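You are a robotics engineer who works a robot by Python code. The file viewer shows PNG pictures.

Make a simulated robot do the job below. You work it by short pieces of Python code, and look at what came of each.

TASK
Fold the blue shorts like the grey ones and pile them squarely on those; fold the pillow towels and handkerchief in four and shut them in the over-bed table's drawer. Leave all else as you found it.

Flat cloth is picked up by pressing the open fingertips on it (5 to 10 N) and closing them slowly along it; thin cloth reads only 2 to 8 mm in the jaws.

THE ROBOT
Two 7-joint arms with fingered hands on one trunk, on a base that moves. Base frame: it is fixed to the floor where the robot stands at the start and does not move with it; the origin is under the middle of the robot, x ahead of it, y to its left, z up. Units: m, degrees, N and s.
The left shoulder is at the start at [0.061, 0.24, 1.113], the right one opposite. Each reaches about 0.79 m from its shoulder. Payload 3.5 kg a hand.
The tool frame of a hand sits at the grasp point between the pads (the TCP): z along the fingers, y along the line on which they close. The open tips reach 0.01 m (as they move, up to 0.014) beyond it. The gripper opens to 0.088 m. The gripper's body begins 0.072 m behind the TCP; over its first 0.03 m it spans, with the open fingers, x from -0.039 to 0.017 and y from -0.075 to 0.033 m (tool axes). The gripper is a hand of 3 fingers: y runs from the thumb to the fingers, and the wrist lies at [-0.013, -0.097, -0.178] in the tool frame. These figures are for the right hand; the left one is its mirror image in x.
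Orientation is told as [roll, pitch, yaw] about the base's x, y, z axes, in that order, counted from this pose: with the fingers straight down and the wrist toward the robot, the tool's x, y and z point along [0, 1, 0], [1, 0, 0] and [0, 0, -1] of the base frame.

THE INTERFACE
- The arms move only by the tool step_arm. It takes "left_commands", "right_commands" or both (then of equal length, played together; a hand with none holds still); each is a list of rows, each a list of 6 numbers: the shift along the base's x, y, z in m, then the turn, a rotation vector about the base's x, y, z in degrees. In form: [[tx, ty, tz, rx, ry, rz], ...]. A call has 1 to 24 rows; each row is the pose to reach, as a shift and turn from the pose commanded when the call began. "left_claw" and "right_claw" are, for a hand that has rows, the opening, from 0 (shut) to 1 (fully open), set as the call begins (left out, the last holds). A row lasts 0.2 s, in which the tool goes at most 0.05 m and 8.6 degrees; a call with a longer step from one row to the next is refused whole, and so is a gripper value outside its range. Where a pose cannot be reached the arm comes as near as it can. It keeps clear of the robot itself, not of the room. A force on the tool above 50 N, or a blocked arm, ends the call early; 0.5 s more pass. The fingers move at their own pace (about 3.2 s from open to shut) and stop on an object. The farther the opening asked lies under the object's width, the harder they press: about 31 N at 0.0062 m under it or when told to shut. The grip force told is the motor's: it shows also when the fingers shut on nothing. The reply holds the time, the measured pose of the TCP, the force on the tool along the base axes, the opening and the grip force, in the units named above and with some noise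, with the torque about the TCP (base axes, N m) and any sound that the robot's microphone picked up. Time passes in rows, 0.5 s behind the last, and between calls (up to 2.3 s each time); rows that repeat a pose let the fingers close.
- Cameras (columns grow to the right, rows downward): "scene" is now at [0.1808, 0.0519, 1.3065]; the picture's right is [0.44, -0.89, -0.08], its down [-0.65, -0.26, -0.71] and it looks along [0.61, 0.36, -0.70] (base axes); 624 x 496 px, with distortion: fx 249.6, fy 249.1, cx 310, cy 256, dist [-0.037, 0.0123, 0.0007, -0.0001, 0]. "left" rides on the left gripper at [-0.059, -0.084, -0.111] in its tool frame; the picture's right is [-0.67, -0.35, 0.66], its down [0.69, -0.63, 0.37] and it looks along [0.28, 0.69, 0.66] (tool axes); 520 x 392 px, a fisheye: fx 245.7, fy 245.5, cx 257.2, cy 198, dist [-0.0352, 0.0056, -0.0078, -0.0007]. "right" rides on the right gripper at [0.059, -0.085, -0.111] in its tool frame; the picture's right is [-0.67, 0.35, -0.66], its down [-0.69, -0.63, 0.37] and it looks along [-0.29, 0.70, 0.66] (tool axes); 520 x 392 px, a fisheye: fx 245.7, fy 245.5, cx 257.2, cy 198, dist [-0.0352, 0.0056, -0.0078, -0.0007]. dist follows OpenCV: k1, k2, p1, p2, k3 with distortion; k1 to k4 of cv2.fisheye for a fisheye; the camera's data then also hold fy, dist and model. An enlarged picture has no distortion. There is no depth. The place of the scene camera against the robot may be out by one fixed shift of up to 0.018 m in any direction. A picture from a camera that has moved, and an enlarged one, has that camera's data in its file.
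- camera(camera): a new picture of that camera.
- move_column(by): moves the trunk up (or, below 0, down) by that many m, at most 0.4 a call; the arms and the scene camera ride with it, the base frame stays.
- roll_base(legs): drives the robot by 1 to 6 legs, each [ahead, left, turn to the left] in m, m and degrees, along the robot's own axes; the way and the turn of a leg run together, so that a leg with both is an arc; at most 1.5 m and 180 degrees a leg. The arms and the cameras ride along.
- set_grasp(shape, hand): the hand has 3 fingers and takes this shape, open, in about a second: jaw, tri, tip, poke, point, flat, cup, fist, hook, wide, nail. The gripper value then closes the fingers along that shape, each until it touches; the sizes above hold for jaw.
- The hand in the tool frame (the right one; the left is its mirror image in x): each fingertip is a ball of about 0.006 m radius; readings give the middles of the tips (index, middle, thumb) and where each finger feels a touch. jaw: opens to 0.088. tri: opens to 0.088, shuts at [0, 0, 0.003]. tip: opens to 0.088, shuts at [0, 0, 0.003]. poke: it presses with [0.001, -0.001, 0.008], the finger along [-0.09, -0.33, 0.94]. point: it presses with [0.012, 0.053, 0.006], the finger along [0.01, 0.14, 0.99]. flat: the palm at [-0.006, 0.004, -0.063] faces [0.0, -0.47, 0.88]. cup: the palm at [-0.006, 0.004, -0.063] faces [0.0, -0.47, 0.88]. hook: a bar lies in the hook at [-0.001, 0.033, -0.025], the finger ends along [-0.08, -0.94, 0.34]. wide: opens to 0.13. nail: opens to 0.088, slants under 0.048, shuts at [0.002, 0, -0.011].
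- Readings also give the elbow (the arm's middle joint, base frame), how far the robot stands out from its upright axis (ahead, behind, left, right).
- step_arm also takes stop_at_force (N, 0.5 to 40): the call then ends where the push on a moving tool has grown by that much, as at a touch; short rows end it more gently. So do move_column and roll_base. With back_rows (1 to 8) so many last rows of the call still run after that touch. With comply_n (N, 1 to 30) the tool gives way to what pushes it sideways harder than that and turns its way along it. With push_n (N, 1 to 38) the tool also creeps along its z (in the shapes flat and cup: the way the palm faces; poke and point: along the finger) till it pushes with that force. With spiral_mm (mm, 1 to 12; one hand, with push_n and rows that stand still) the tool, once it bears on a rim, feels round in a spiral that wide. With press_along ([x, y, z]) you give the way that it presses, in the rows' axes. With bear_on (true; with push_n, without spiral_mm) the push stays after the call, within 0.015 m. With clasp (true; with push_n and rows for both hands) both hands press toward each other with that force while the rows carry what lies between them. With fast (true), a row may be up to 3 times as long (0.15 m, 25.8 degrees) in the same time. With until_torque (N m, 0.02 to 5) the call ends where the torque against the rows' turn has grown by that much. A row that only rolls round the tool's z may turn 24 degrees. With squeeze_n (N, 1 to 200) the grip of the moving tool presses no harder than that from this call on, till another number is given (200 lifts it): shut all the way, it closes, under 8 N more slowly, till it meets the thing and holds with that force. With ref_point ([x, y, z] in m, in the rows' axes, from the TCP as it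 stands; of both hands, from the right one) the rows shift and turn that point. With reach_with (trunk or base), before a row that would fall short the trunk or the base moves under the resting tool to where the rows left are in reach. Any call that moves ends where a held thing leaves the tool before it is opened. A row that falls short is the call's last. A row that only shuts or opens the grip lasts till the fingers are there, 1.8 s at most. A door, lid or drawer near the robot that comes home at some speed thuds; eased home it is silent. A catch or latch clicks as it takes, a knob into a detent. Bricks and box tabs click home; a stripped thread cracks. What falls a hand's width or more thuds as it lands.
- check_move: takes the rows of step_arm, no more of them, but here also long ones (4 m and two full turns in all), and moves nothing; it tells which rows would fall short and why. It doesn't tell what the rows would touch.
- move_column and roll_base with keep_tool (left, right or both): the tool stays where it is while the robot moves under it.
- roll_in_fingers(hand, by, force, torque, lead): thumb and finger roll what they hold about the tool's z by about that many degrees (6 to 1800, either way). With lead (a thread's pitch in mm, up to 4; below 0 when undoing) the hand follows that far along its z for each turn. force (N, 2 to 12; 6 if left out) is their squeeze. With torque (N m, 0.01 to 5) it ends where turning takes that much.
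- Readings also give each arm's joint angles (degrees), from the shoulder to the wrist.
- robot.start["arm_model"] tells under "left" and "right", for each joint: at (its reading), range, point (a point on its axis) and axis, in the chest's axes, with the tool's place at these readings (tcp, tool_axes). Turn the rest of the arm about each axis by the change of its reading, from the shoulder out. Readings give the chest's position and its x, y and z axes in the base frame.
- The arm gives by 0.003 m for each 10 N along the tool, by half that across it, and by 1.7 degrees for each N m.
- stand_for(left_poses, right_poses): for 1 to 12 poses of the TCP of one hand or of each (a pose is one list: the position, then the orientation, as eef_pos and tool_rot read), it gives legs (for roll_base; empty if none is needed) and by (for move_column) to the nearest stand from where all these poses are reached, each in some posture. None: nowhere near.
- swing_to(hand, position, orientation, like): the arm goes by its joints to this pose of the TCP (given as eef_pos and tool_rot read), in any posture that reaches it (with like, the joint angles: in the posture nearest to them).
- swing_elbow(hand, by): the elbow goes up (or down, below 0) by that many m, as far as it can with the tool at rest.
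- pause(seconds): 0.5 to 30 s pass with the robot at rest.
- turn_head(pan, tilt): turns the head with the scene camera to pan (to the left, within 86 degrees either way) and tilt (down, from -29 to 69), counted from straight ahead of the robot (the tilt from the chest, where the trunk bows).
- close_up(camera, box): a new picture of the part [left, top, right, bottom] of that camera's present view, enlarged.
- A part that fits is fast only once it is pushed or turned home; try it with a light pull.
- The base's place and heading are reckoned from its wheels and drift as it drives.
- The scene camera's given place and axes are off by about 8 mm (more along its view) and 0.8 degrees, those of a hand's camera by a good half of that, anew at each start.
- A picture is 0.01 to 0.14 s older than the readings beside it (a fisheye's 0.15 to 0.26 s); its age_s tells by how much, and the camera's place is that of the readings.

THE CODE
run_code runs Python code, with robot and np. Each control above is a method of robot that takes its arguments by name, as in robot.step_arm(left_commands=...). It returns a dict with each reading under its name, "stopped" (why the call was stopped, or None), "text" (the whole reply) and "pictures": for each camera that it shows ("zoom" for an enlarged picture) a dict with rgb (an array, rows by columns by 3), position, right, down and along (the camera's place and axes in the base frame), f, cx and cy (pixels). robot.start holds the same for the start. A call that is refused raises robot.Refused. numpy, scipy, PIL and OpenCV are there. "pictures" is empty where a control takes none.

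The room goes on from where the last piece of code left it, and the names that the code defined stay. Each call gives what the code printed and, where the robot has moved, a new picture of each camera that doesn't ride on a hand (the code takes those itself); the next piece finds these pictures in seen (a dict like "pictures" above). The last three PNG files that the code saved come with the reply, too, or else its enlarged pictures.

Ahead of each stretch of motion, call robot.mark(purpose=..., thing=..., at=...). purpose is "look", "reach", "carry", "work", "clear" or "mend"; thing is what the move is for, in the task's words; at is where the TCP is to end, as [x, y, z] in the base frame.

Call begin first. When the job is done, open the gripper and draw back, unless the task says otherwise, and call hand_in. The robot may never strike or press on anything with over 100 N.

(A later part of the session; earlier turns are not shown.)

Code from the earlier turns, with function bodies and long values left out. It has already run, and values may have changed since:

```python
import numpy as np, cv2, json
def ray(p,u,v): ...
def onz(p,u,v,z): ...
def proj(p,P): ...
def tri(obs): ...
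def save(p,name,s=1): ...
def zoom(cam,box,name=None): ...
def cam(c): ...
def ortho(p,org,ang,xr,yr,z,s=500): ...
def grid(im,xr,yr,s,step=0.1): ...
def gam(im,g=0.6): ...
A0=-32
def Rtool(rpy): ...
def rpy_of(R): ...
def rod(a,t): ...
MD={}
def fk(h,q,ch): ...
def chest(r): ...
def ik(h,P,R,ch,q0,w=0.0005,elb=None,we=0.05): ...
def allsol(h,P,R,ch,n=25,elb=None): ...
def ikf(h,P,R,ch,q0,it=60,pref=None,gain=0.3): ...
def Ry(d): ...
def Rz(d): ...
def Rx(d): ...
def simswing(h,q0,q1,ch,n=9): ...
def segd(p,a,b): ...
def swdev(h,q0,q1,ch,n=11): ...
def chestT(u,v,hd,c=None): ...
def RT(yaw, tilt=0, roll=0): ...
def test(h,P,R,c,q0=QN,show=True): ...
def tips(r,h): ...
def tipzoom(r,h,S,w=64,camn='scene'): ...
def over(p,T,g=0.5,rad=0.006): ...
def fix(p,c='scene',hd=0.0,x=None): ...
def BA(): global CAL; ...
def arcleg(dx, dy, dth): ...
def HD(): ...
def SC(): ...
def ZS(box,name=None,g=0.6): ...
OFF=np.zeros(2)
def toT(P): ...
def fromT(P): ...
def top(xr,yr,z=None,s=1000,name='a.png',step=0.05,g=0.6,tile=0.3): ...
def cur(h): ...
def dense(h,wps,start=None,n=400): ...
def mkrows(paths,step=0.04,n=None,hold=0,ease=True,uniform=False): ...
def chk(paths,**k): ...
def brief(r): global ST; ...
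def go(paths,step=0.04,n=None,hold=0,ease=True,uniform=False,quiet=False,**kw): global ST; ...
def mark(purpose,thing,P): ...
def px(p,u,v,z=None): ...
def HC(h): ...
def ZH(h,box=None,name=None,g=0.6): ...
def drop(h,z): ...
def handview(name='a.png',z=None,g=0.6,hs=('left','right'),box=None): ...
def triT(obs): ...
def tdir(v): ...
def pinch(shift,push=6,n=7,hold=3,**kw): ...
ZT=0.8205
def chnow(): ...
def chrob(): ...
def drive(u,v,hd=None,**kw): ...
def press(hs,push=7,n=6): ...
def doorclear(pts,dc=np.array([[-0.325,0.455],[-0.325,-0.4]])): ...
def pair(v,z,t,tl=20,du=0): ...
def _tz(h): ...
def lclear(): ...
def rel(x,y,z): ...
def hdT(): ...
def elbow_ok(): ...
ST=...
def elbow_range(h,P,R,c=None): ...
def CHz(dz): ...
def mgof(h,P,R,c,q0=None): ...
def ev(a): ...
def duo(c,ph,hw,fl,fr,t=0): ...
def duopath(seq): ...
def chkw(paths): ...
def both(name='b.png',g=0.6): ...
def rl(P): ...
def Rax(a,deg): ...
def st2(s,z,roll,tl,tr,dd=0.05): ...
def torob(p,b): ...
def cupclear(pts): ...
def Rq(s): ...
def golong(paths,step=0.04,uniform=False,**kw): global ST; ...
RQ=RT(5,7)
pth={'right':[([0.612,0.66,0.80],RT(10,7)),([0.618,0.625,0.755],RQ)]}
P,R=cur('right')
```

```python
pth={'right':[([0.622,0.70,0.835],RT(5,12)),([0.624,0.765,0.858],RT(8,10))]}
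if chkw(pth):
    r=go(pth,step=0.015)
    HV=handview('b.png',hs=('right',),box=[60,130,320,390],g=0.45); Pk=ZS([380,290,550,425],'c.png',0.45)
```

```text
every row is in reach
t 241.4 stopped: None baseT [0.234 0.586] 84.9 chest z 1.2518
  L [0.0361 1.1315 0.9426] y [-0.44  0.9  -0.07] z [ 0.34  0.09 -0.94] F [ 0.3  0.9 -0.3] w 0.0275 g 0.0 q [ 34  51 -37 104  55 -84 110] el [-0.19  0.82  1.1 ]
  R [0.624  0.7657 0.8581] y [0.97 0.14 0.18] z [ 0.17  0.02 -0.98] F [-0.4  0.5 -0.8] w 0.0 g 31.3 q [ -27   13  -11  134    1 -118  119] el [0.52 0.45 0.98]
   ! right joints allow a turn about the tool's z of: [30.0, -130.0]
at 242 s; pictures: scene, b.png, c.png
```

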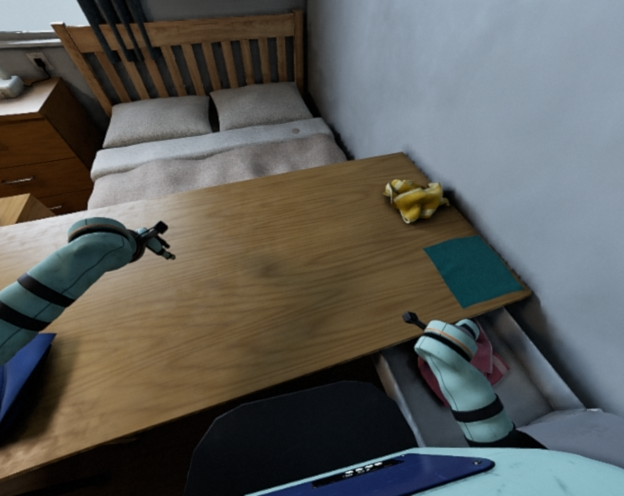

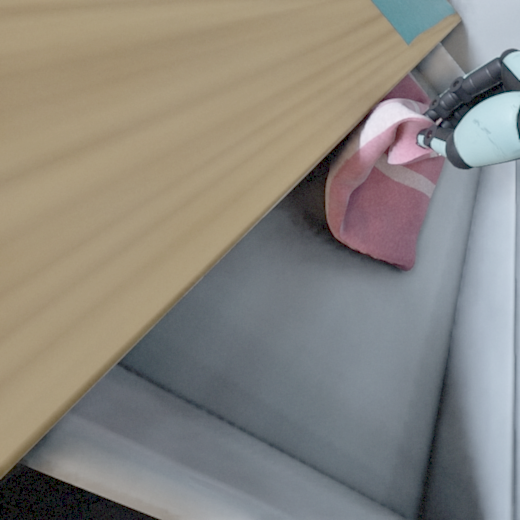

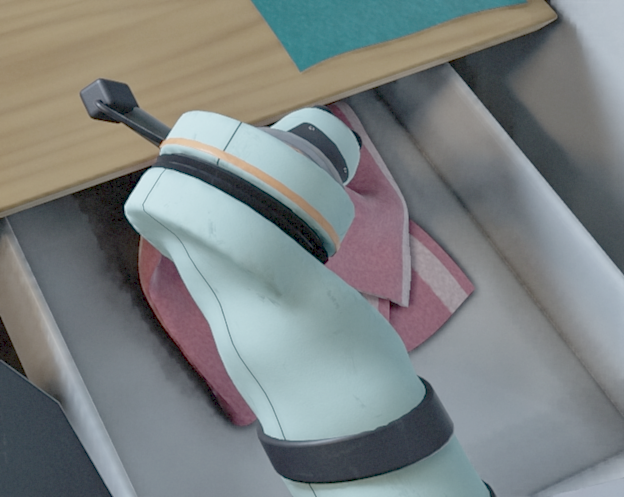

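```python
print(px(Pk,243,425,0.708),px(HV[0],407,268,0.708),px(Pk,473,290,0.708),px(Pk,408,306,0.712),px(HV[0],330,215,0.73))
B=px(HV[0],407,268,0.708)
pth={'right':[([0.628,0.72,0.828],RT(6,10)),([0.628,0.672,0.78],RT(5,10)),([B[0]+0.022,B[1]+0.016,0.738],RT(5,10))]}
if chkw(pth):
    r=go(pth,step=0.014)
    HV=handview('b.png',hs=('right',),box=[60,130,320,390],g=0.45); Pk=ZS([380,290,550,425],'c.png',0.45)
```

```text
[0.6095 0.6344 0.708 ] [0.6025 0.6382 0.708 ] [0.8313 0.6594 0.708 ] [0.7726 0.6646 0.712 ] [0.5859 0.7519 0.73  ]
every row is in reach
t 244.8 stopped: None baseT [0.234 0.586] 84.9 chest z 1.2516
  L [0.0362 1.1312 0.9427] y [-0.44  0.9  -0.07] z [ 0.34  0.09 -0.94] F [-1.2  0.4 -0.6] w 0.0275 g 0.0 q [ 34  51 -37 104  55 -84 110] el [-0.19  0.82  1.1 ]
  R [0.624  0.6536 0.738 ] y [0.98 0.09 0.18] z [ 0.17  0.02 -0.98] F [ 1.2  1.  -0.5] w 0.0 g 31.0 q [-41  21 -20 115 -14 -94 139] el [0.54 0.38 1.03]
   ! right joints allow a turn about the tool's z of: [40.0, -340.0]
at 245 s; pictures: scene, b.png, c.png
```

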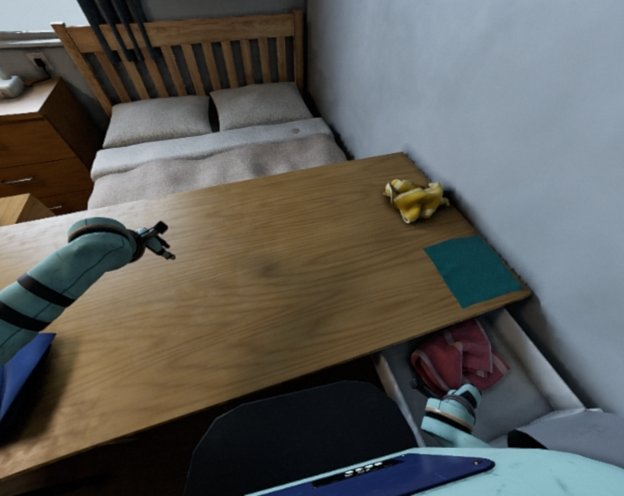

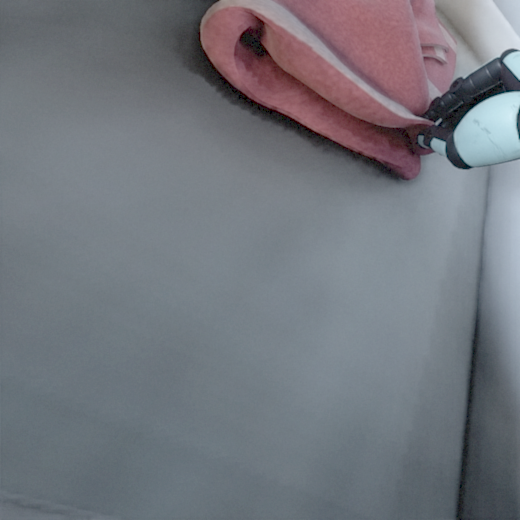

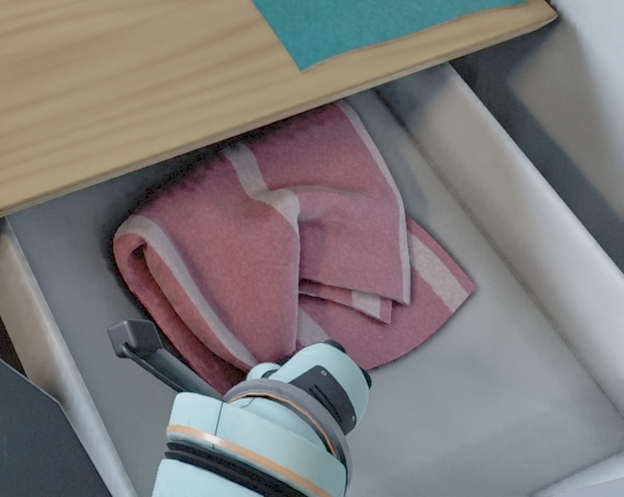

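```python
P,R=cur('right')
pth={'right':[(P+[0,0,-0.006],None),(P+[-0.004,0,-0.008],None),(P+[-0.024,0,0.0],None),(P+[-0.03,0.012,0.03],None),(np.array([0.605,0.70,0.79]),RT(3,11))]}
if chkw(pth):
    r=go(pth,n=13,uniform=True,ease=False,right_claw=0.62)
    HV=handview('b.png',z=0.711,hs=('right',),box=[90,130,350,390],g=0.45)
    xr=(0.52,0.78);yr=(0.58,0.82)
    save(grid(gam(ortho(HV[0],OFF,A0,xr,yr,0.711,2400),0.45),xr,yr,2400,0.025),'a.png')
```

```text
every row is in reach
t 247.8 stopped: None baseT [0.234 0.586] 84.9 chest z 1.2519
  L [0.036  1.1316 0.9425] y [-0.44  0.9  -0.07] z [ 0.34  0.09 -0.94] F [-2.1  0.7 -0.9] w 0.0275 g 0.1 q [ 34  51 -37 104  55 -84 110] el [-0.19  0.82  1.1 ]
  R [0.6046 0.7005 0.7896] y [0.98 0.05 0.19] z [ 0.19  0.   -0.98] F [ 0.4 -1.5 -0.7] w 0.054 g 0.1 q [ -37   12  -17  124  -12 -106  130] el [0.5  0.4  1.01]
   ! right joints allow a turn about the tool's z of: [30.0, -180.0]
at 248 s; pictures: scene, b.png, a.png
```

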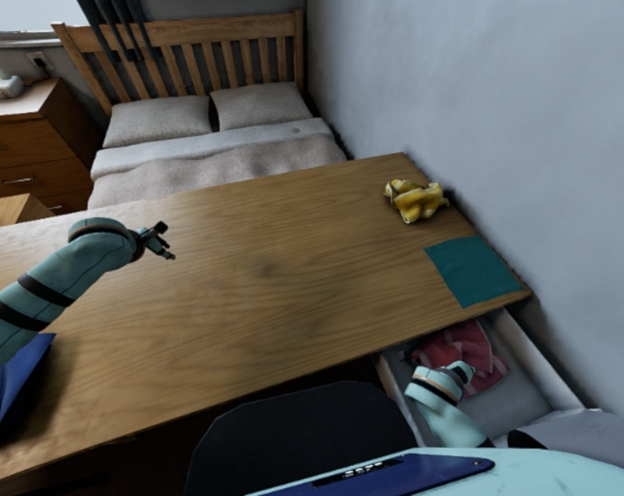

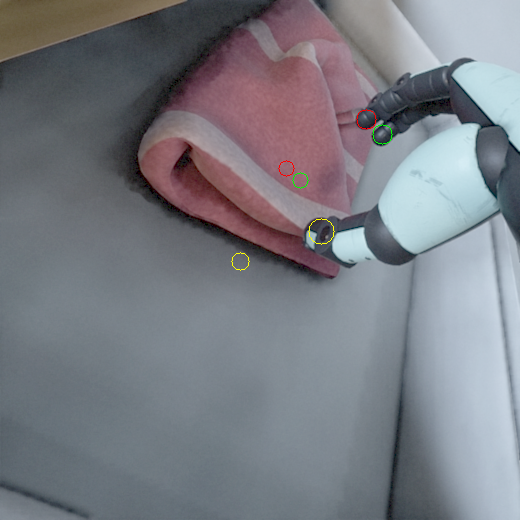

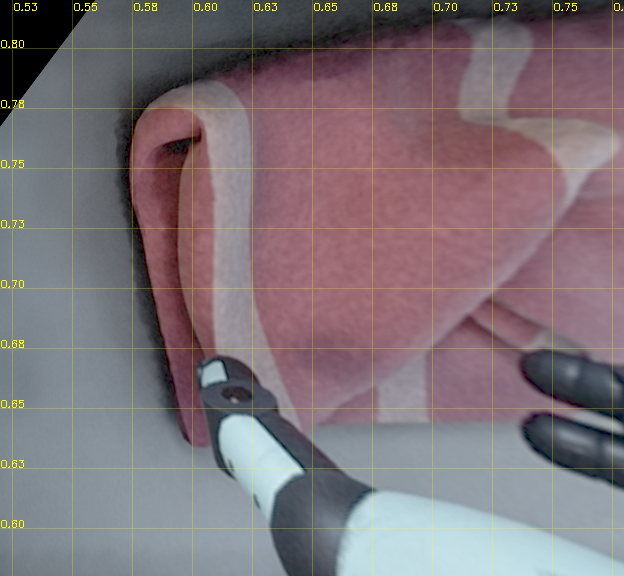

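```python
RQ=RT(9,11); dq=ev(9)
r=go({'right':[([0.604,0.703,0.76],RQ),([0.604,0.703,0.725],RQ)]},n=5,quiet=True)
r=press(['right'],push=7,n=7)
HV=handview('a.png',hs=('right',),box=[90,130,350,390],g=0.45)
if toT(tips(ST,'right')[2])[2]<0.7135:
    r=pinch({'right':0.014*dq},push=7,n=10,hold=3,squeeze_n=18); print(ST['right_fingertips'])
    HV=handview('b.png',hs=('right',),box=[90,130,350,390],g=0.45)
```

```text
t 251.1 stopped: None baseT [0.234 0.586] 84.9 chest z 1.2522
  L [0.0356 1.131  0.9428] y [-0.44  0.9  -0.07] z [ 0.34  0.09 -0.94] F [-2.   1.  -0.4] w 0.0275 g 0.1 q [ 34  51 -37 104  55 -84 110] el [-0.19  0.82  1.1 ]
  R [0.6046 0.7023 0.7197] y [0.97 0.15 0.2 ] z [ 0.19  0.04 -0.98] F [ 0.4 -1.8  5.1] w 0.054 g 0.1 q [-33  18 -23 108 -17 -94 137] el [0.54 0.42 1.  ]
   ! left_mean force: [-1.25, 1.92, -0.41]
   ! right_mean force: [0.15, -1.23, 2.91]
   ! right_touch: [-, -, [0.0038, -0.0376, 0.0092]]
   ! right joints allow a turn about the tool's z of: [40.0, -340.0]
right [[0.6361, 0.712, 0.7228], [0.6388, 0.6982, 0.7235], [0.572, 0.6972, 0.7115]]
t 254.2 stopped: None baseT [0.234 0.586] 84.9 chest z 1.2522
  L [0.0355 1.1312 0.9426] y [-0.44  0.9  -0.07] z [ 0.34  0.09 -0.94] F [-2.   1.  -0.5] w 0.0275 g 0.1 q [ 34  51 -37 104  55 -84 110] el [-0.19  0.82  1.1 ]
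  R [0.6182 0.7043 0.7205] y [0.97 0.15 0.2 ] z [ 0.19  0.04 -0.98] F [0.7 0.8 7.3] w 0.0173 g 18.0 q [-33  19 -21 108 -15 -93 136] el [0.54 0.42 1.01]
   ! left_mean force: [-1.25, 1.92, -0.45]
   ! right_mean force: [-0.26, 0.16, 7.04]
   ! right joints allow a turn about the tool's z of: [50.0, -340.0]
[[0.0053, 0.0156, 0.0036], [-0.0088, 0.0188, 0.0027], [0.001, -0.0058, 0.0006]]
at 254 s; pictures: scene, a.png, b.png
```

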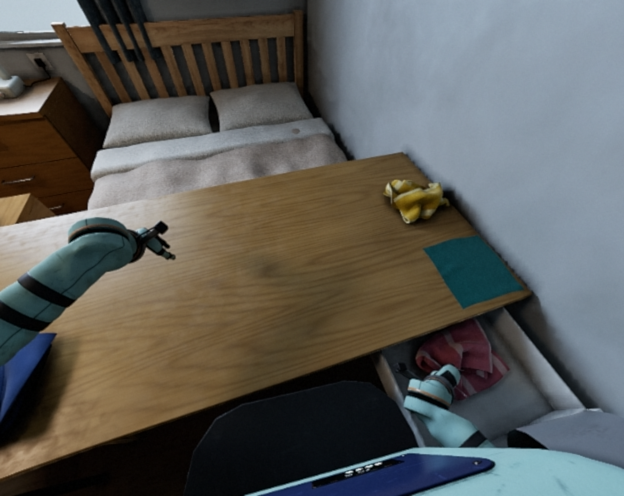

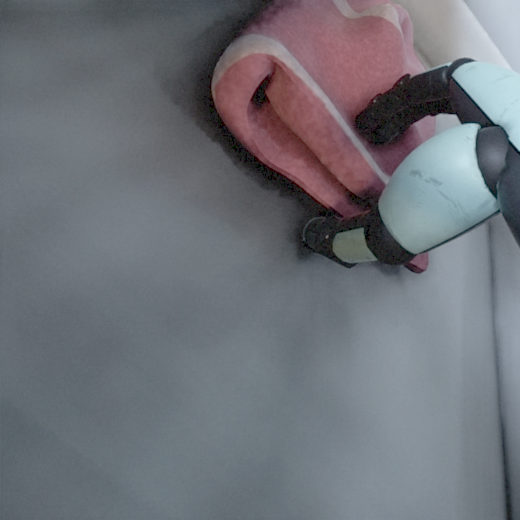

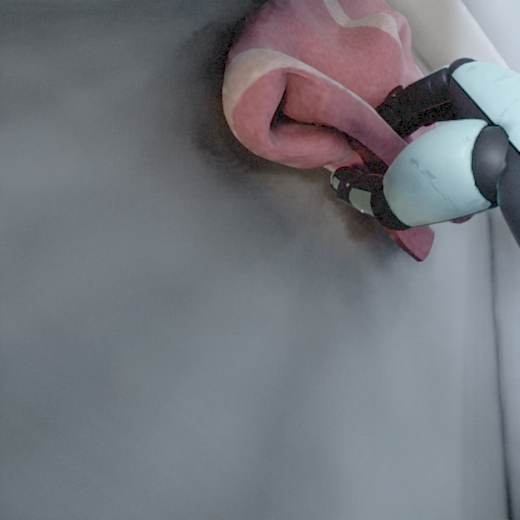

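```python
pth={'right':[([0.64,0.69,0.80],RT(6,16)),([0.72,0.688,0.895],RT(4,16)),([0.795,0.695,0.955],RT(4,12))]}
if chkw(pth):
    r=go(pth,step=0.022); print(ST['right_fingertips'])
    HV=handview('b.png',hs=('right',),box=[60,150,340,392],g=0.45); Pk=ZS([420,270,600,415],'c.png',0.45)
```

```text
every row is in reach
t 258.1 stopped: None baseT [0.234 0.586] 84.9 chest z 1.2519
  L [0.0365 1.1312 0.9428] y [-0.44  0.9  -0.07] z [ 0.34  0.09 -0.94] F [-1.5  0.3 -0.9] w 0.0275 g 0.1 q [ 34  51 -37 104  55 -84 110] el [-0.19  0.82  1.1 ]
  R [0.7953 0.6951 0.953 ] y [0.98 0.07 0.21] z [ 0.21  0.01 -0.98] F [ 0.7 -1.  -1.4] w 0.016 g 18.1 q [ -38   31   27  139   34 -112  109] el [0.61 0.39 1.06]
   ! right joints allow a turn about the tool's z of: [180.0, -340.0]
[[0.0064, 0.0151, 0.0025], [-0.009, 0.0178, 0.0019], [0.001, -0.0054, 0.0011]]
at 259 s; pictures: scene, b.png, c.png
```

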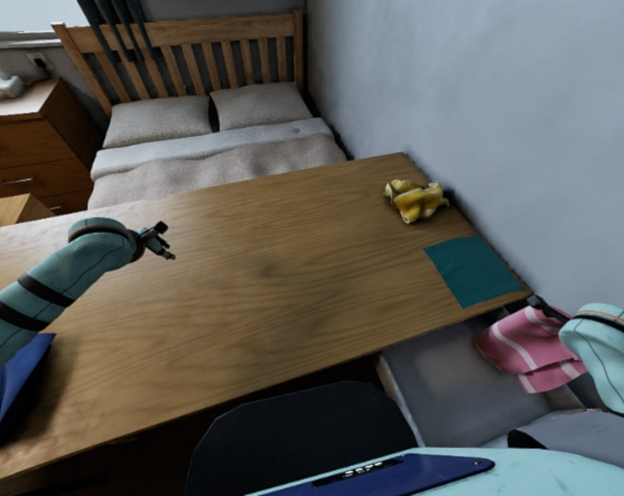

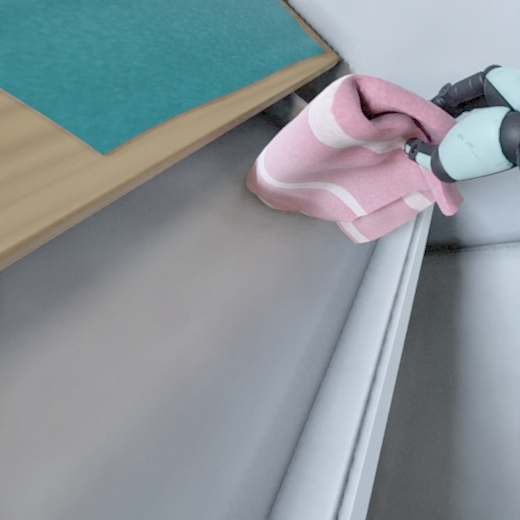

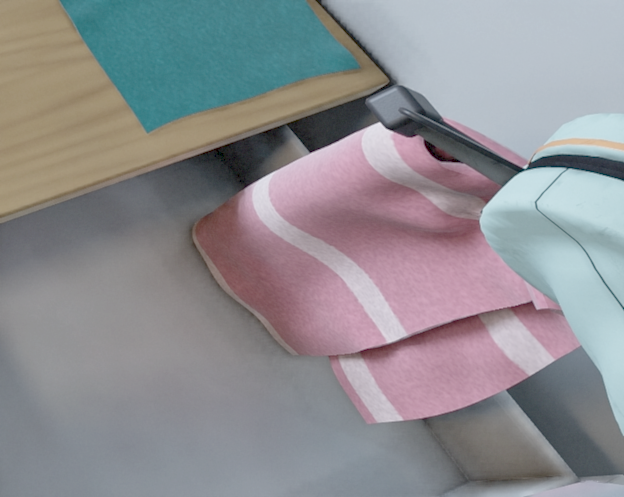

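```python
Hz=ZH('right',[180,180,310,290],'a.png',0.5)
print(triT([(Pk,368,423),(HV[0],357,243)]),triT([(Pk,297,355),(HV[0],272,208)]),triT([(Pk,195,232),(HV[0],247,180)]),triT([(Pk,400,338),(HV[0],363,215)]))
Pk2=ZS([490,340,610,410],'b.png',0.5)
```

```text
(array([0.7942, 0.6042, 0.7503]), array([0.0021, 0.0021])) (array([0.7772, 0.6867, 0.7452]), array([0.0326, 0.0326])) (array([0.7866, 0.7591, 0.7235]), array([0.0023, 0.0023])) (array([0.7915, 0.6492, 0.8282]), array([0.0032, 0.0032]))
at 261 s; pictures: a.png, b.png
```

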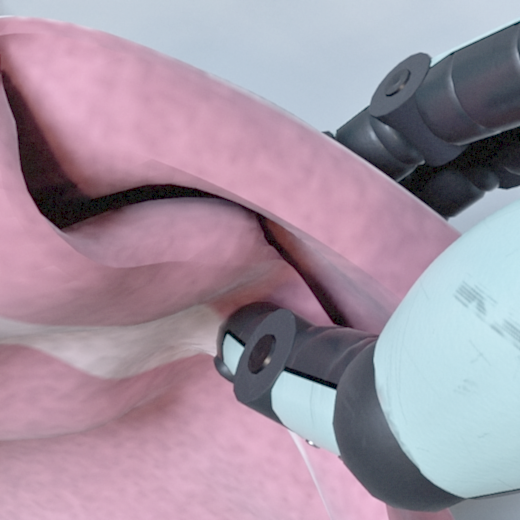

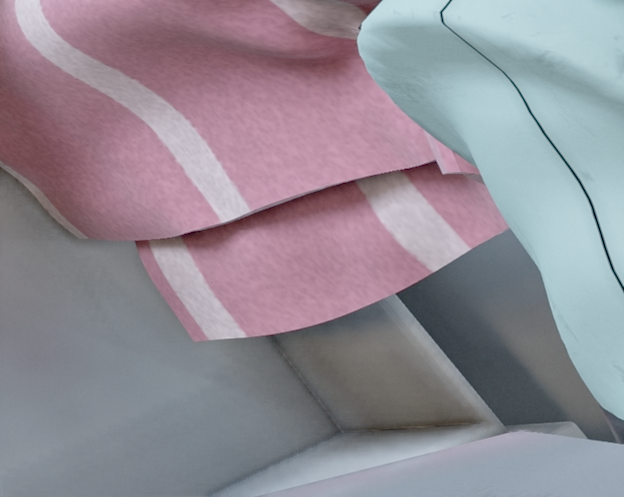

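```python
lay=[([0.815,0.718,0.945],RT(10,18)),([0.79,0.722,0.918],RT(11,21)),([0.74,0.724,0.885],RT(12,24)),([0.685,0.726,0.835],RT(13,25)),([0.648,0.727,0.775],RT(15,23)),([0.640,0.727,0.738],RT(17,20))]
if chkw({'right':lay}):
    mark('carry','pink pillow towel: into the drawer',lay[-1][0])
    r=go({'right':lay},step=0.02)
    HV=handview('b.png',hs=('right',),box=[110,110,380,380],g=0.45); Pk=ZS([390,295,550,425],'c.png',0.45); print(ST['right_fingertips'])
```

```text
every row is in reach
t 265.7 stopped: None baseT [0.234 0.586] 84.9 chest z 1.2521
  L [0.036  1.1314 0.9426] y [-0.44  0.9  -0.07] z [ 0.34  0.09 -0.94] F [-0.6  0.3 -0.1] w 0.0275 g 0.1 q [ 34  51 -37 104  55 -84 110] el [-0.19  0.82  1.1 ]
  R [0.6393 0.7267 0.7374] y [0.9  0.28 0.34] z [ 0.32  0.1  -0.94] F [ 0.3 -0.7 -0.6] w 0.0163 g 18.2 q [-32  20 -21 108 -27 -88 132] el [0.55 0.42 1.01]
   ! right joints allow a turn about the tool's z of: [50.0, -180.0]
[[0.0056, 0.0157, 0.0033], [-0.009, 0.0178, 0.0019], [0.0036, -0.0036, -0.0003]]
at 266 s; pictures: scene, b.png, c.png
```

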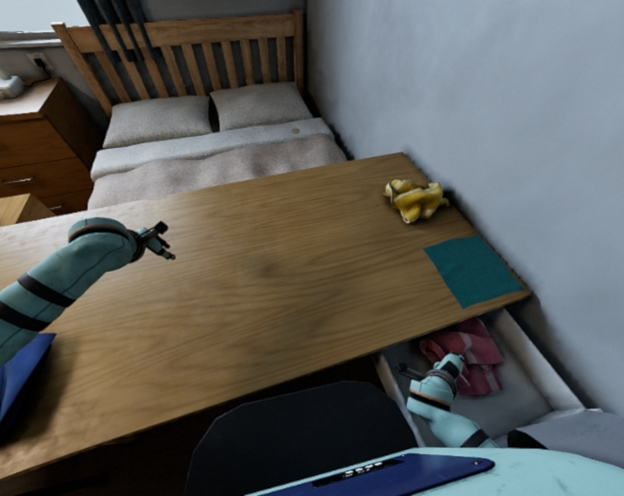

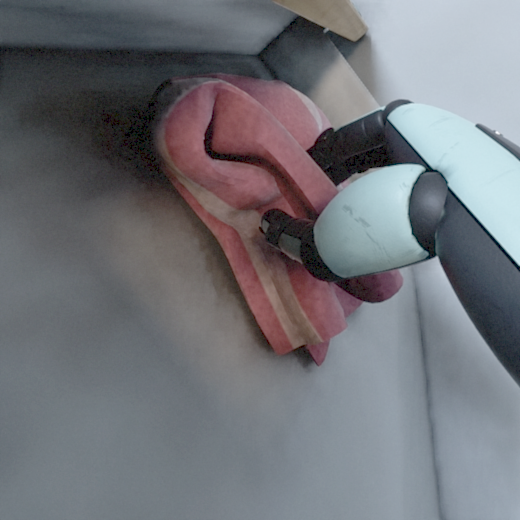

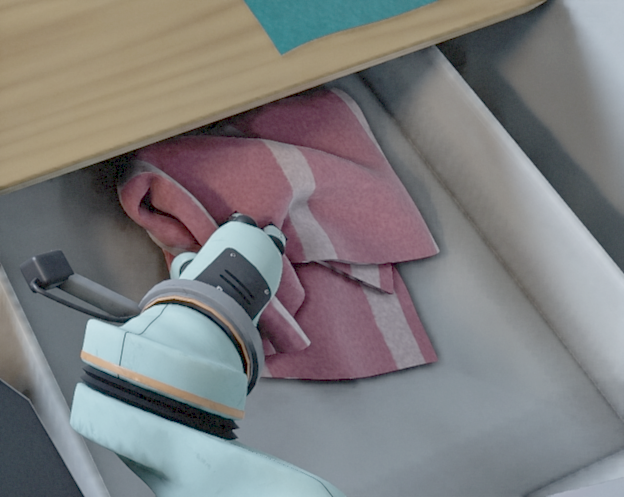

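```python
out=[([0.66,0.70,0.82],RT(12,18)),([0.75,0.69,0.93],RT(10,14)),([0.80,0.72,1.04],RT(16,10)),([0.80,0.80,1.075],RT(24,8)),([0.66,1.0,1.08],RT(58,8)),([0.42,1.17,1.075],RT(88,16)),([0.355,1.19,1.055],RT(92,20))]
lay=[([0.355,1.15,1.025],RT(92,22)),([0.355,1.08,0.98],RT(92,24)),([0.355,1.0,0.91],RT(93,22)),([0.355,0.965,0.855],RT(94,18))]
if chkw({'right':out+lay}):
    mark('mend','pink pillow towel: back to the table to refold',lay[-1][0])
    r=golong({'right':out},step=0.035)
    r=go({'right':lay},step=0.022)
    P,R=cur('right')
    r=go({'right':[(P+[0,0,-0.006],None),(P+[0,-0.003,-0.008],None),(P+[0,-0.022,0.0],None),(P+[0.005,-0.04,0.03],None),(P+[0.05,-0.04,0.09],RT(105,8))]},n=12,uniform=True,ease=False,right_claw=0.45)
    m=top((0.1,0.6),(0.82,1.32),z=ZT+0.012,s=1500); both()
```

```text
right hand would fall short: row 3, 6, 7, 8, 9, 10, 11 (row 3: joint 1, 4 at its end (1 is at the shoulder); short by 0.062 m and 3.0 degrees; another posture of the arm reaches the last pose; with reach_with the robot looks for a place from which the rows are in reach)
at 266 s; pictures: scene
```

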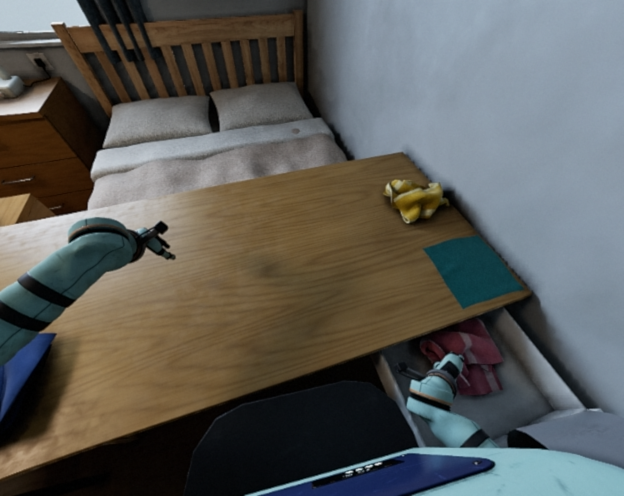

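```python
out=[([0.67,0.70,0.82],RT(12,18)),([0.78,0.70,0.92],RT(10,14)),([0.84,0.715,0.99],RT(12,8)),([0.835,0.785,1.065],RT(22,4)),([0.67,1.0,1.08],RT(58,6)),([0.42,1.17,1.075],RT(88,16)),([0.355,1.19,1.055],RT(92,20))]
if chkw({'right':out+lay}):
    mark('mend','pink pillow towel: back to the table to refold',lay[-1][0])
    r=golong({'right':out},step=0.035)
    if not r['stopped'] and 'out of reach' not in r['text']:
        r=go({'right':lay},step=0.022)
        P,R=cur('right')
        r=go({'right':[(P+[0,0,-0.006],None),(P+[0,-0.003,-0.008],None),(P+[0,-0.022,0.0],None),(P+[0.005,-0.04,0.03],None),(P+[0.05,-0.04,0.09],RT(105,8))]},n=12,uniform=True,ease=False,right_claw=0.45)
    m=top((0.1,0.6),(0.82,1.32),z=ZT+0.012,s=1500); both()
```

```text
every row is in reach
t 274.1 stopped: None baseT [0.234 0.586] 84.9 chest z 1.2513
  L [0.0355 1.1318 0.9425] y [-0.44  0.9  -0.07] z [ 0.34  0.09 -0.94] F [-1.6  0.7 -1.6] w 0.0275 g 0.1 q [ 34  51 -37 105  55 -85 110] el [-0.19  0.81  1.1 ]
  R [0.3559 1.1903 1.0547] y [-0.03  0.94  0.35] z [-0.01  0.35 -0.94] F [ 0.2 -1.2  0. ] w 0.011 g 18.4 q [ 56  28 -42  92  39 -84  76] el [0.58 0.85 1.11]
   ! right joints allow a turn about the tool's z of: [100.0, -120.0]
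t 278.5 stopped: None baseT [0.234 0.586] 84.9 chest z 1.2518
  L [0.036  1.1316 0.9426] y [-0.44  0.9  -0.07] z [ 0.34  0.09 -0.94] F [ 0.1  1.3 -0.5] w 0.0275 g 0.1 q [ 34  51 -37 104  55 -85 110] el [-0.19  0.81  1.1 ]
  R [0.3548 0.9646 0.8553] y [-0.06  0.95  0.31] z [-0.02  0.31 -0.95] F [-0.  -0.1 -0.3] w 0.0107 g 18.0 q [ 20  35 -61 118   4 -81  94] el [0.63 0.68 1.01]
   ! right joints allow a turn about the tool's z of: [70.0, -220.0]
t 281.9 stopped: None baseT [0.234 0.586] 84.9 chest z 1.2523
  L [0.0364 1.1316 0.9428] y [-0.44  0.9  -0.07] z [ 0.34  0.09 -0.94] F [-1.   0.5 -0.5] w 0.0275 g 0.0 q [ 34  51 -37 104  55 -84 110] el [-0.19  0.81  1.1 ]
  R [0.4046 0.9257 0.9447] y [-0.26  0.96  0.14] z [-0.04  0.13 -0.99] F [-0.1 -1.5 -0.3] w 0.0385 g 0.1 q [ 24  54 -50 139  39 -87  82] el [0.71 0.69 1.08]
   ! right joints allow a turn about the tool's z of: [80.0, -310.0]
at 282 s; pictures: scene, a.png, b.png
```

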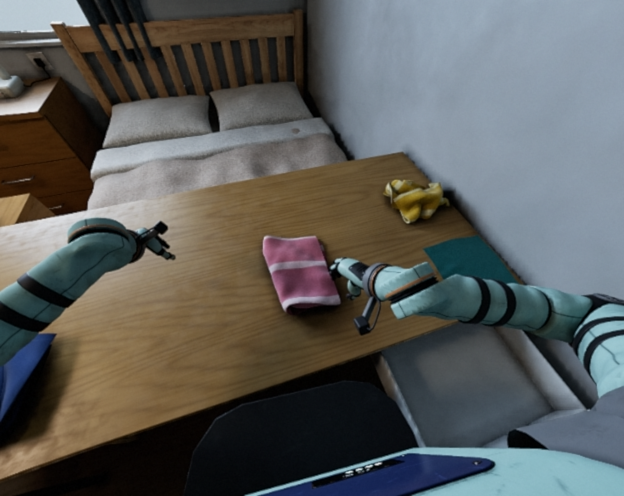

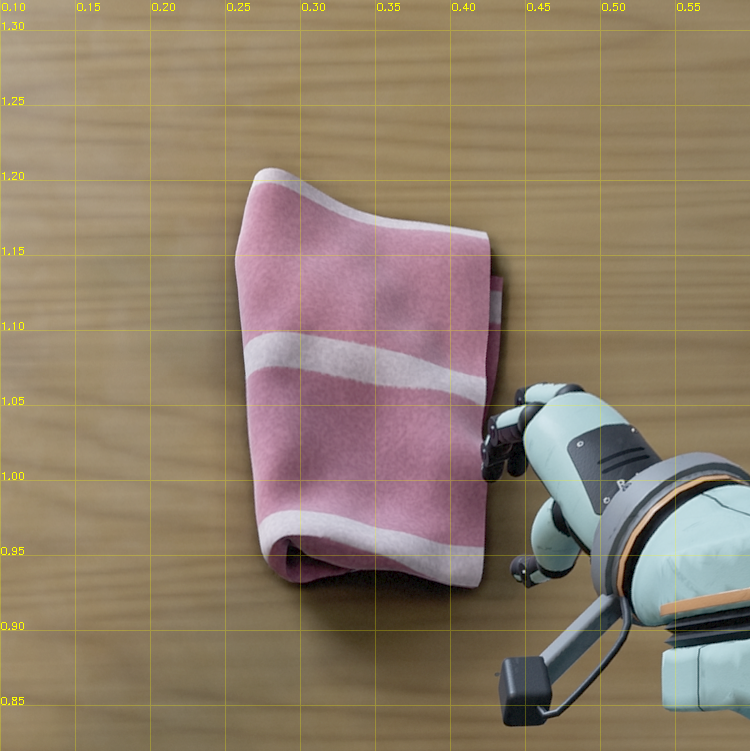

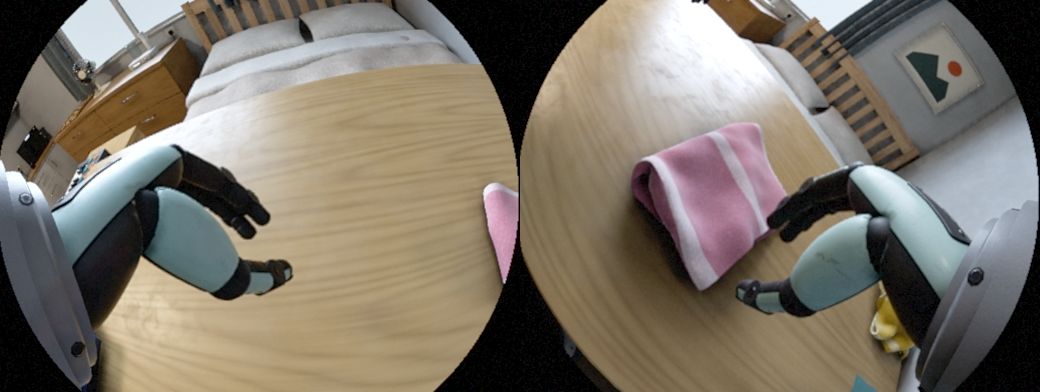

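```python
p=SC()
save(p['rgb'],'s.png') if False else None
top((0.1,1.0),(0.4,1.5),0.8205,900,'top.png')
```

```text
at 282 s; pictures: top.png
```

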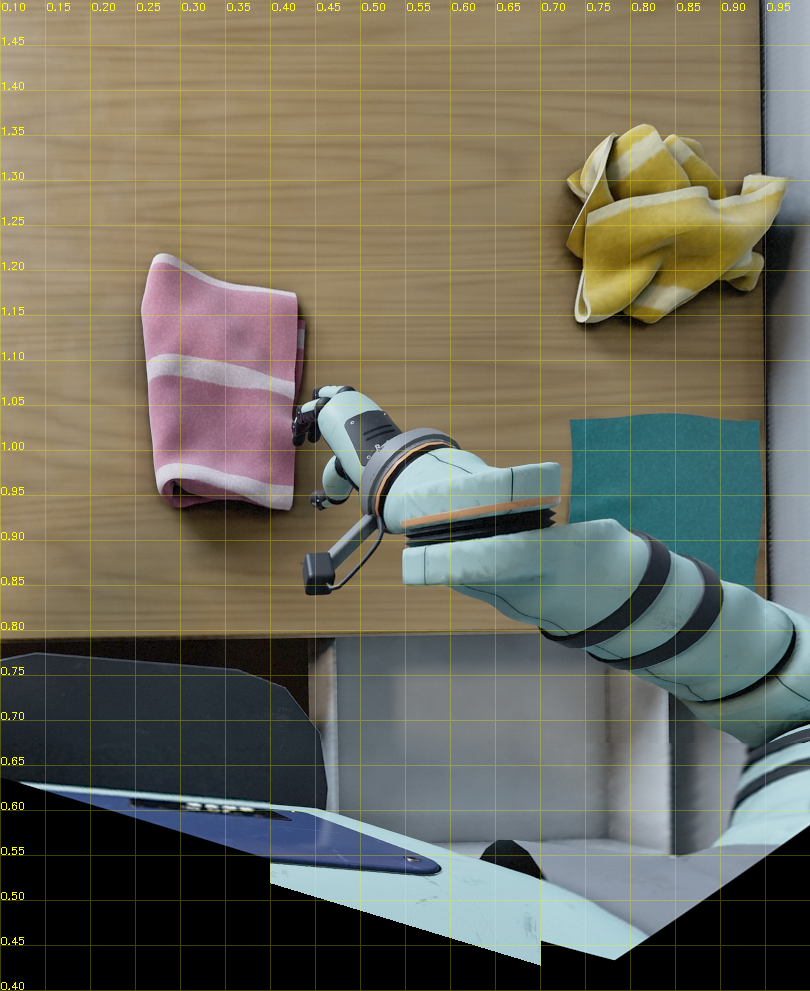

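```python
both('b.png')
p=SC()
print(p.keys())
import PIL.Image as I
I.fromarray(p['rgb']).resize((1248,992)).save('s.png')
```

```text
dict_keys(['position', 'right', 'down', 'along', 'f', 'cx', 'cy', 'fy', 'dist', 'model', 'age_s', 'rgb'])
at 282 s; pictures: b.png, s.png
```

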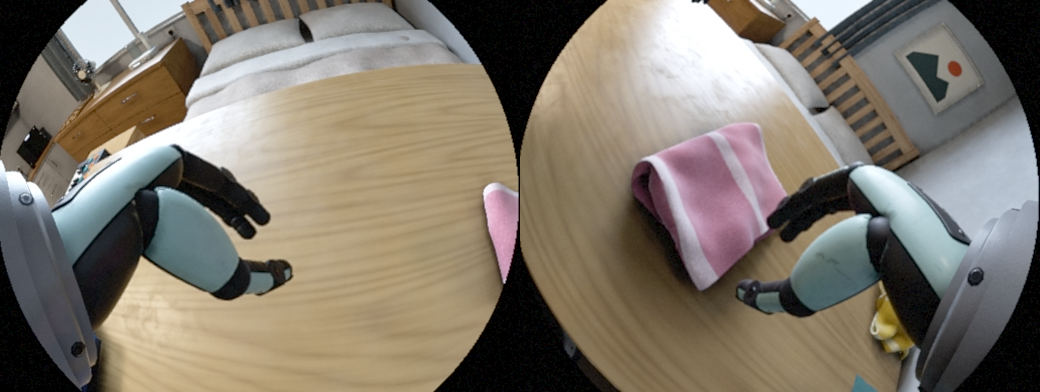

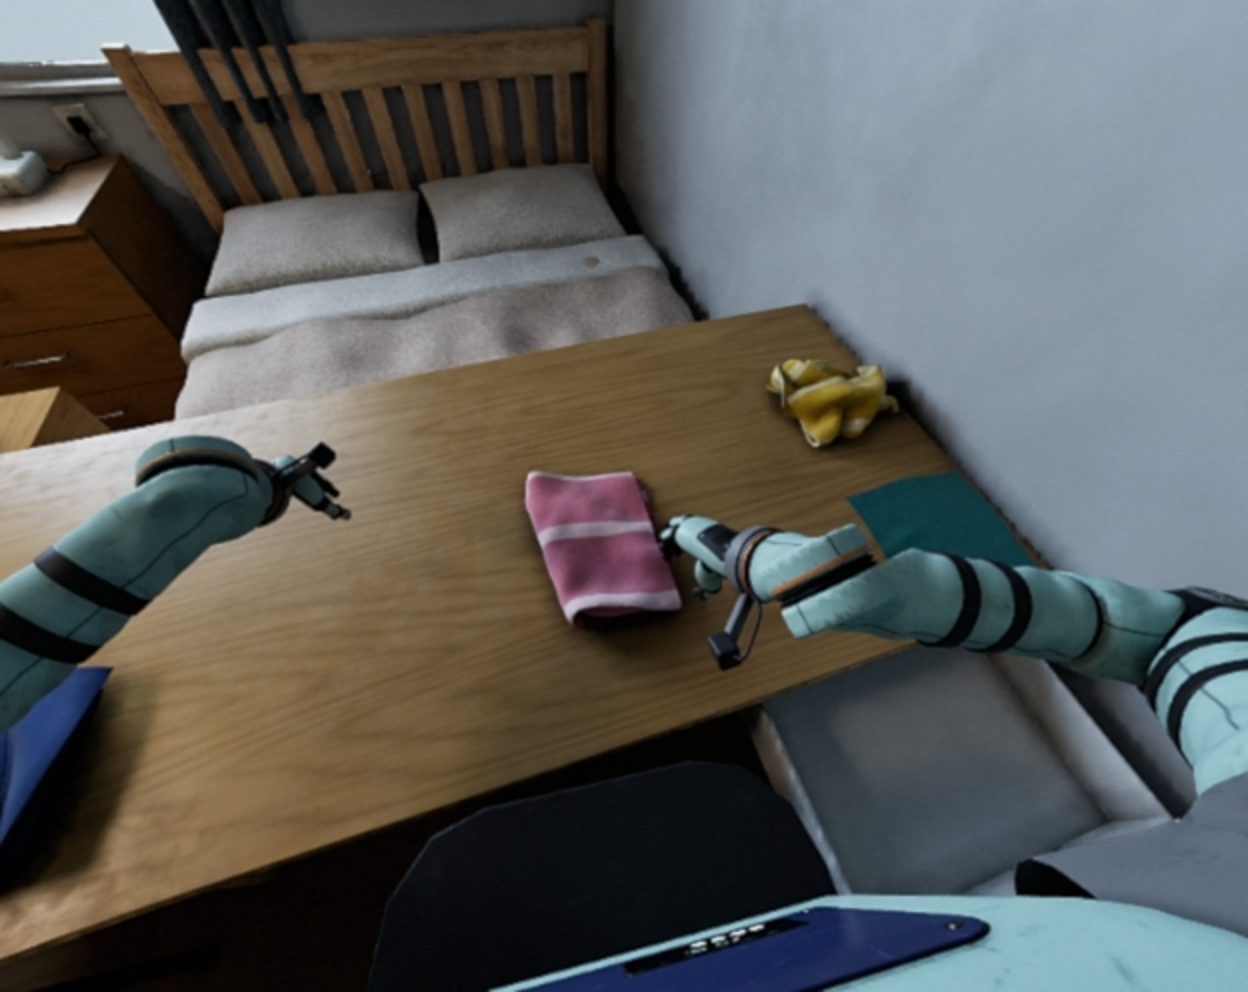

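```python
z1=ZS([250,220,360,330],'z1.png',0.6)
z2=ZH('right',[90,105,290,305],'z2.png',0.55)
z3=ZH('right',[100,145,220,295],'z3.png',0.45)
```

```text
at 282 s; pictures: z1.png, z2.png, z3.png
```

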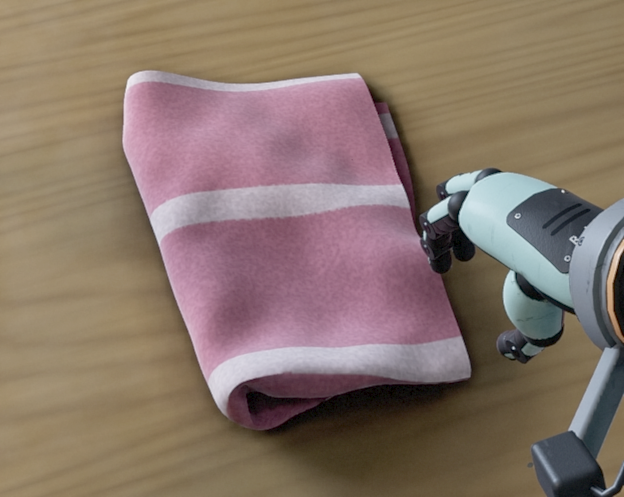

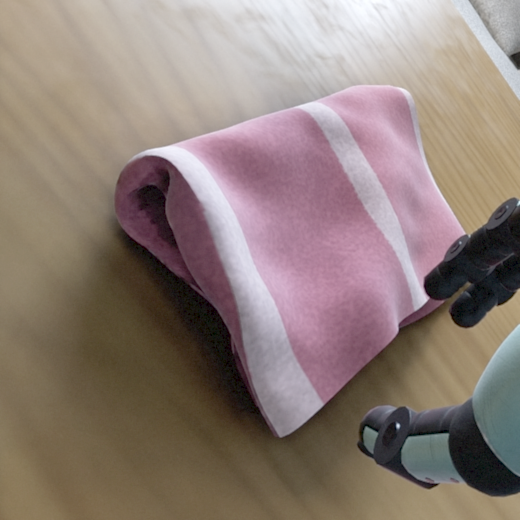

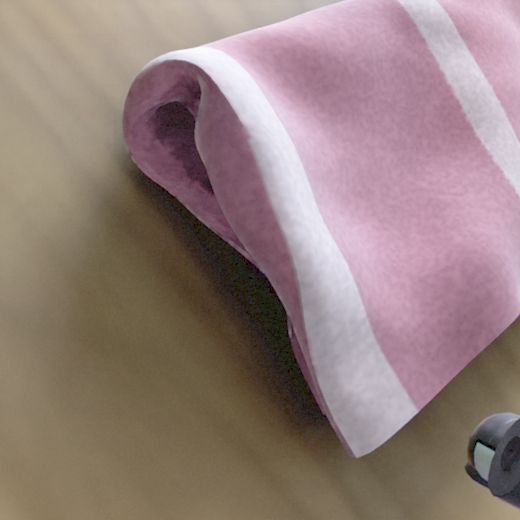

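```python
print(MD['right']['rg'])
qn=np.array(ST['right_joint angles'])
for (u,v,hd,dz) in [(0.234,0.586,85,0.13),(0.234,0.45,85,0.13),(0.234,0.36,85,0.13),(0.234,0.45,60,0.13),(0.15,0.55,45,0.13),(0.10,0.55,45,0.13),(0.15,0.55,45,0.0),(0.234,0.36,85,0.0)]:
    cc=chestT(u,v,hd,CHz(dz))
    print('stand',u,v,hd,dz)
    for P,R in [((0.35,0.945,0.83),RT(90,11)),((0.585,0.86,0.86),RT(90,15)),((0.585,0.70,0.84),RT(90,20)),((0.585,0.60,0.76),RT(90,10)),((0.585,0.585,0.73),RT(90,0)),((0.775,0.585,0.73),RT(90,0))]:
        q,e,a,pts=test('right',P,R,cc,show=False)
        mg=np.minimum(q-MD['right']['rg'][:,0],MD['right']['rg'][:,1]-q).min()
        print('   ',P,'err %.3f %.1f mg %d'%(e,a,mg),q.round().astype(int),'el',pts[3].round(2),'clr',cupclear(pts))
```

```text
[[ -66.  170.]
 [ -23.  147.]
 [-147.  147.]
 [   2.  144.]
 [-164.  164.]
 [-164.  164.]
 [-172.  172.]]
stand 0.234 0.586 85 0.13
    (0.35, 0.945, 0.83) err 0.000 0.0 mg 29 [ 13  28 -55 115   7 -85  87] el [0.6  0.65 0.98] clr 0.356
    (0.585, 0.86, 0.86) err 0.000 0.0 mg 15 [-24  63 -22 128   2 -41  75] el [0.73 0.49 1.11] clr 0.226
    (0.585, 0.7, 0.84) err 0.000 0.0 mg 4 [-61  39  -4 127 -56  -4  86] el [0.6  0.32 1.15] clr 0.101
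    (0.585, 0.6, 0.76) err 0.000 0.0 mg 25 [-40  70 -54 113 -71 -53 146] el [0.73 0.43 1.17] clr 0.213
    (0.585, 0.585, 0.73) err 0.000 0.0 mg 19 [-46  63 -42 111 -63 -35 126] el [0.71 0.4  1.16] clr 0.184
    (0.775, 0.585, 0.73) err 0.000 0.0 mg 16 [-50  61 -13  83   0  22  39] el [0.7  0.4  1.17] clr 0.167
stand 0.234 0.45 85 0.13
    (0.35, 0.945, 0.83) err 0.000 0.0 mg 45 [ 31  22 -51  90  16 -72  80] el [0.57 0.62 1.01] clr 0.254
    (0.585, 0.86, 0.86) err 0.000 0.0 mg 33 [  4  55 -29 111  22 -46  62] el [0.72 0.47 1.07] clr 0.236
    (0.585, 0.7, 0.84) err 0.000 0.0 mg 18 [-31  57 -21 125 -20 -32  83] el [0.71 0.32 1.1 ] clr 0.097
    (0.585, 0.6, 0.76) err 0.000 0.0 mg 27 [-38  56 -28 116 -37 -27  93] el [0.69 0.29 1.11] clr 0.066
    (0.585, 0.585, 0.73) err 0.000 0.0 mg 30 [-30  60 -36 114 -17 -33  85] el [0.71 0.32 1.11] clr 0.098
    (0.775, 0.585, 0.73) err 0.000 0.0 mg 37 [-29  70 -27  86  20   6  40] el [0.74 0.35 1.15] clr 0.125
stand 0.234 0.36 85 0.13
    (0.35, 0.945, 0.83) err 0.000 0.0 mg 39 [ 45  17 -51  65  19 -57  74] el [0.53 0.59 1.05] clr 0.173
    (0.585, 0.86, 0.86) err 0.000 0.0 mg 50 [ 20  49 -33  94  30 -45  54] el [0.7  0.46 1.06] clr 0.166
    (0.585, 0.7, 0.84) err 0.000 0.0 mg 27 [-12  55 -25 117  -1 -37  71] el [0.71 0.3  1.07] clr 0.082
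    (0.585, 0.6, 0.76) err 0.000 0.0 mg 31 [-22  54 -30 113 -11 -32  76] el [0.7  0.26 1.08] clr 0.038
    (0.585, 0.585, 0.73) err 0.000 0.0 mg 34 [-16  56 -36 109   5 -38  69] el [0.71 0.28 1.07] clr 0.063
    (0.775, 0.585, 0.73) err 0.000 0.0 mg 58 [ -8  73 -44  82  40   1  32] el [0.76 0.33 1.14] clr 0.106
stand 0.234 0.45 60 0.13
    (0.35, 0.945, 0.83) err 0.000 0.0 mg 24 [ 55   1 -74  61  23 -53  77] el [0.52 0.59 1.07] clr 0.17
    (0.585, 0.86, 0.86) err 0.000 0.0 mg 54 [ 34  34 -47  89  36 -45  39] el [0.66 0.44 1.04] clr 0.163
    (0.585, 0.7, 0.84) err 0.000 0.0 mg 29 [  5  49 -41 114  16 -33  44] el [0.66 0.28 1.04] clr 0.055
    (0.585, 0.6, 0.76) err 0.000 0.0 mg 33 [ -5  53 -43 110  12 -27  42] el [0.65 0.22 1.05] clr 0.004
    (0.585, 0.585, 0.73) err 0.000 0.0 mg 37 [ -1  52 -47 107  23 -36  38] el [0.65 0.24 1.05] clr 0.023
    (0.775, 0.585, 0.73) err 0.000 0.0 mg 63 [ 15  62 -51  77 101 -19 -36] el [0.71 0.29 1.1 ] clr 0.068
stand 0.15 0.55 45 0.13
    (0.35, 0.945, 0.83) err 0.000 0.0 mg 31 [ 45   8 -70  79  25 -53  57] el [0.48 0.56 1.03] clr 0.276
    (0.585, 0.86, 0.86) err 0.000 0.0 mg 59 [ 39  37 -53  85  59 -35  11] el [0.58 0.44 1.06] clr 0.213
    (0.585, 0.7, 0.84) err 0.000 0.0 mg 39 [ 20  61 -54 105  51 -13   8] el [0.58 0.29 1.1 ] clr 0.07
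    (0.585, 0.6, 0.76) err 0.000 0.0 mg 45 [ 17  66 -64  99  53  -4   0] el [0.58 0.26 1.11] clr 0.044
    (0.585, 0.585, 0.73) err 0.000 0.0 mg 48 [ 14  61 -58  96  61 -20  -4] el [0.56 0.27 1.09] clr 0.049
    (0.775, 0.585, 0.73) err 0.000 0.0 mg 40 [ 25  40 -19  42 107 -60 -64] el [0.56 0.37 1.04] clr 0.154
stand 0.1 0.55 45 0.13
    (0.35, 0.945, 0.83) err 0.000 0.0 mg 35 [ 45  12 -65  78  30 -48  47] el [0.45 0.55 1.04] clr 0.309
    (0.585, 0.86, 0.86) err 0.000 0.0 mg 61 [ 43  39 -53  75  77 -31  -7] el [0.54 0.45 1.08] clr 0.227
    (0.585, 0.7, 0.84) err 0.000 0.0 mg 47 [ 42  67 -81  96  70   6  -7] el [0.57 0.33 1.16] clr 0.111
    (0.585, 0.6, 0.76) err 0.000 0.0 mg 54 [ 39  69 -92  90  57  12   2] el [0.57 0.31 1.16] clr 0.095
    (0.585, 0.585, 0.73) err 0.000 0.0 mg 57 [ 20  62 -60  86  91 -19 -32] el [0.53 0.29 1.1 ] clr 0.069
    (0.775, 0.585, 0.73) err 0.021 0.4 mg 15 [ 38  36 -16  18 112 -66 -78] el [0.54 0.43 1.07] clr 0.187
stand 0.15 0.55 45 0.0
    (0.35, 0.945, 0.83) err 0.000 0.0 mg 36 [ 57  14 -61 106  42 -85  68] el [0.54 0.6  0.92] clr 0.28
    (0.585, 0.86, 0.86) err 0.000 0.0 mg 32 [ 44  44 -35 111  66 -64  29] el [0.62 0.44 0.94] clr 0.22
    (0.585, 0.7, 0.84) err 0.000 0.0 mg 12 [ 10  69 -21 131  65 -38  16] el [0.59 0.26 0.99] clr 0.041
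    (0.585, 0.6, 0.76) err 0.000 0.0 mg 15 [ -4  80 -26 128  61 -23   6] el [0.57 0.22 1.05] clr 0.0
    (0.585, 0.585, 0.73) err 0.000 0.0 mg 17 [ -1  75 -27 126  64 -39   9] el [0.57 0.22 1.02] clr 0.005
    (0.775, 0.585, 0.73) err 0.000 0.0 mg 54 [ 16  65 -17  85 109 -59 -35] el [0.6  0.28 0.98] clr 0.064
stand 0.234 0.36 85 0.0
    (0.35, 0.945, 0.83) err 0.000 0.0 mg 47 [ 52  26 -41  96  38 -91  79] el [0.57 0.63 0.92] clr 0.21
    (0.585, 0.86, 0.86) err 0.000 0.0 mg 25 [ 23  62 -17 118  50 -67  61] el [0.74 0.47 0.97] clr 0.201
    (0.585, 0.7, 0.84) err 0.002 0.2 mg 1 [-22  67   0 142  23 -51  70] el [0.75 0.31 1.01] clr 0.085
    (0.585, 0.6, 0.76) err 0.000 0.0 mg 2 [-38  65  -6 141   7 -43  72] el [0.73 0.25 1.03] clr 0.025
    (0.585, 0.585, 0.73) err 0.000 0.0 mg 5 [-31  71 -13 139  17 -50  73] el [0.75 0.28 1.04] clr 0.06
    (0.775, 0.585, 0.73) err 0.000 0.0 mg 17 [-48  88   4 108  48  -4  33] el [0.77 0.31 1.13] clr 0.089
at 282 s; pictures: none, as the robot has not moved
```

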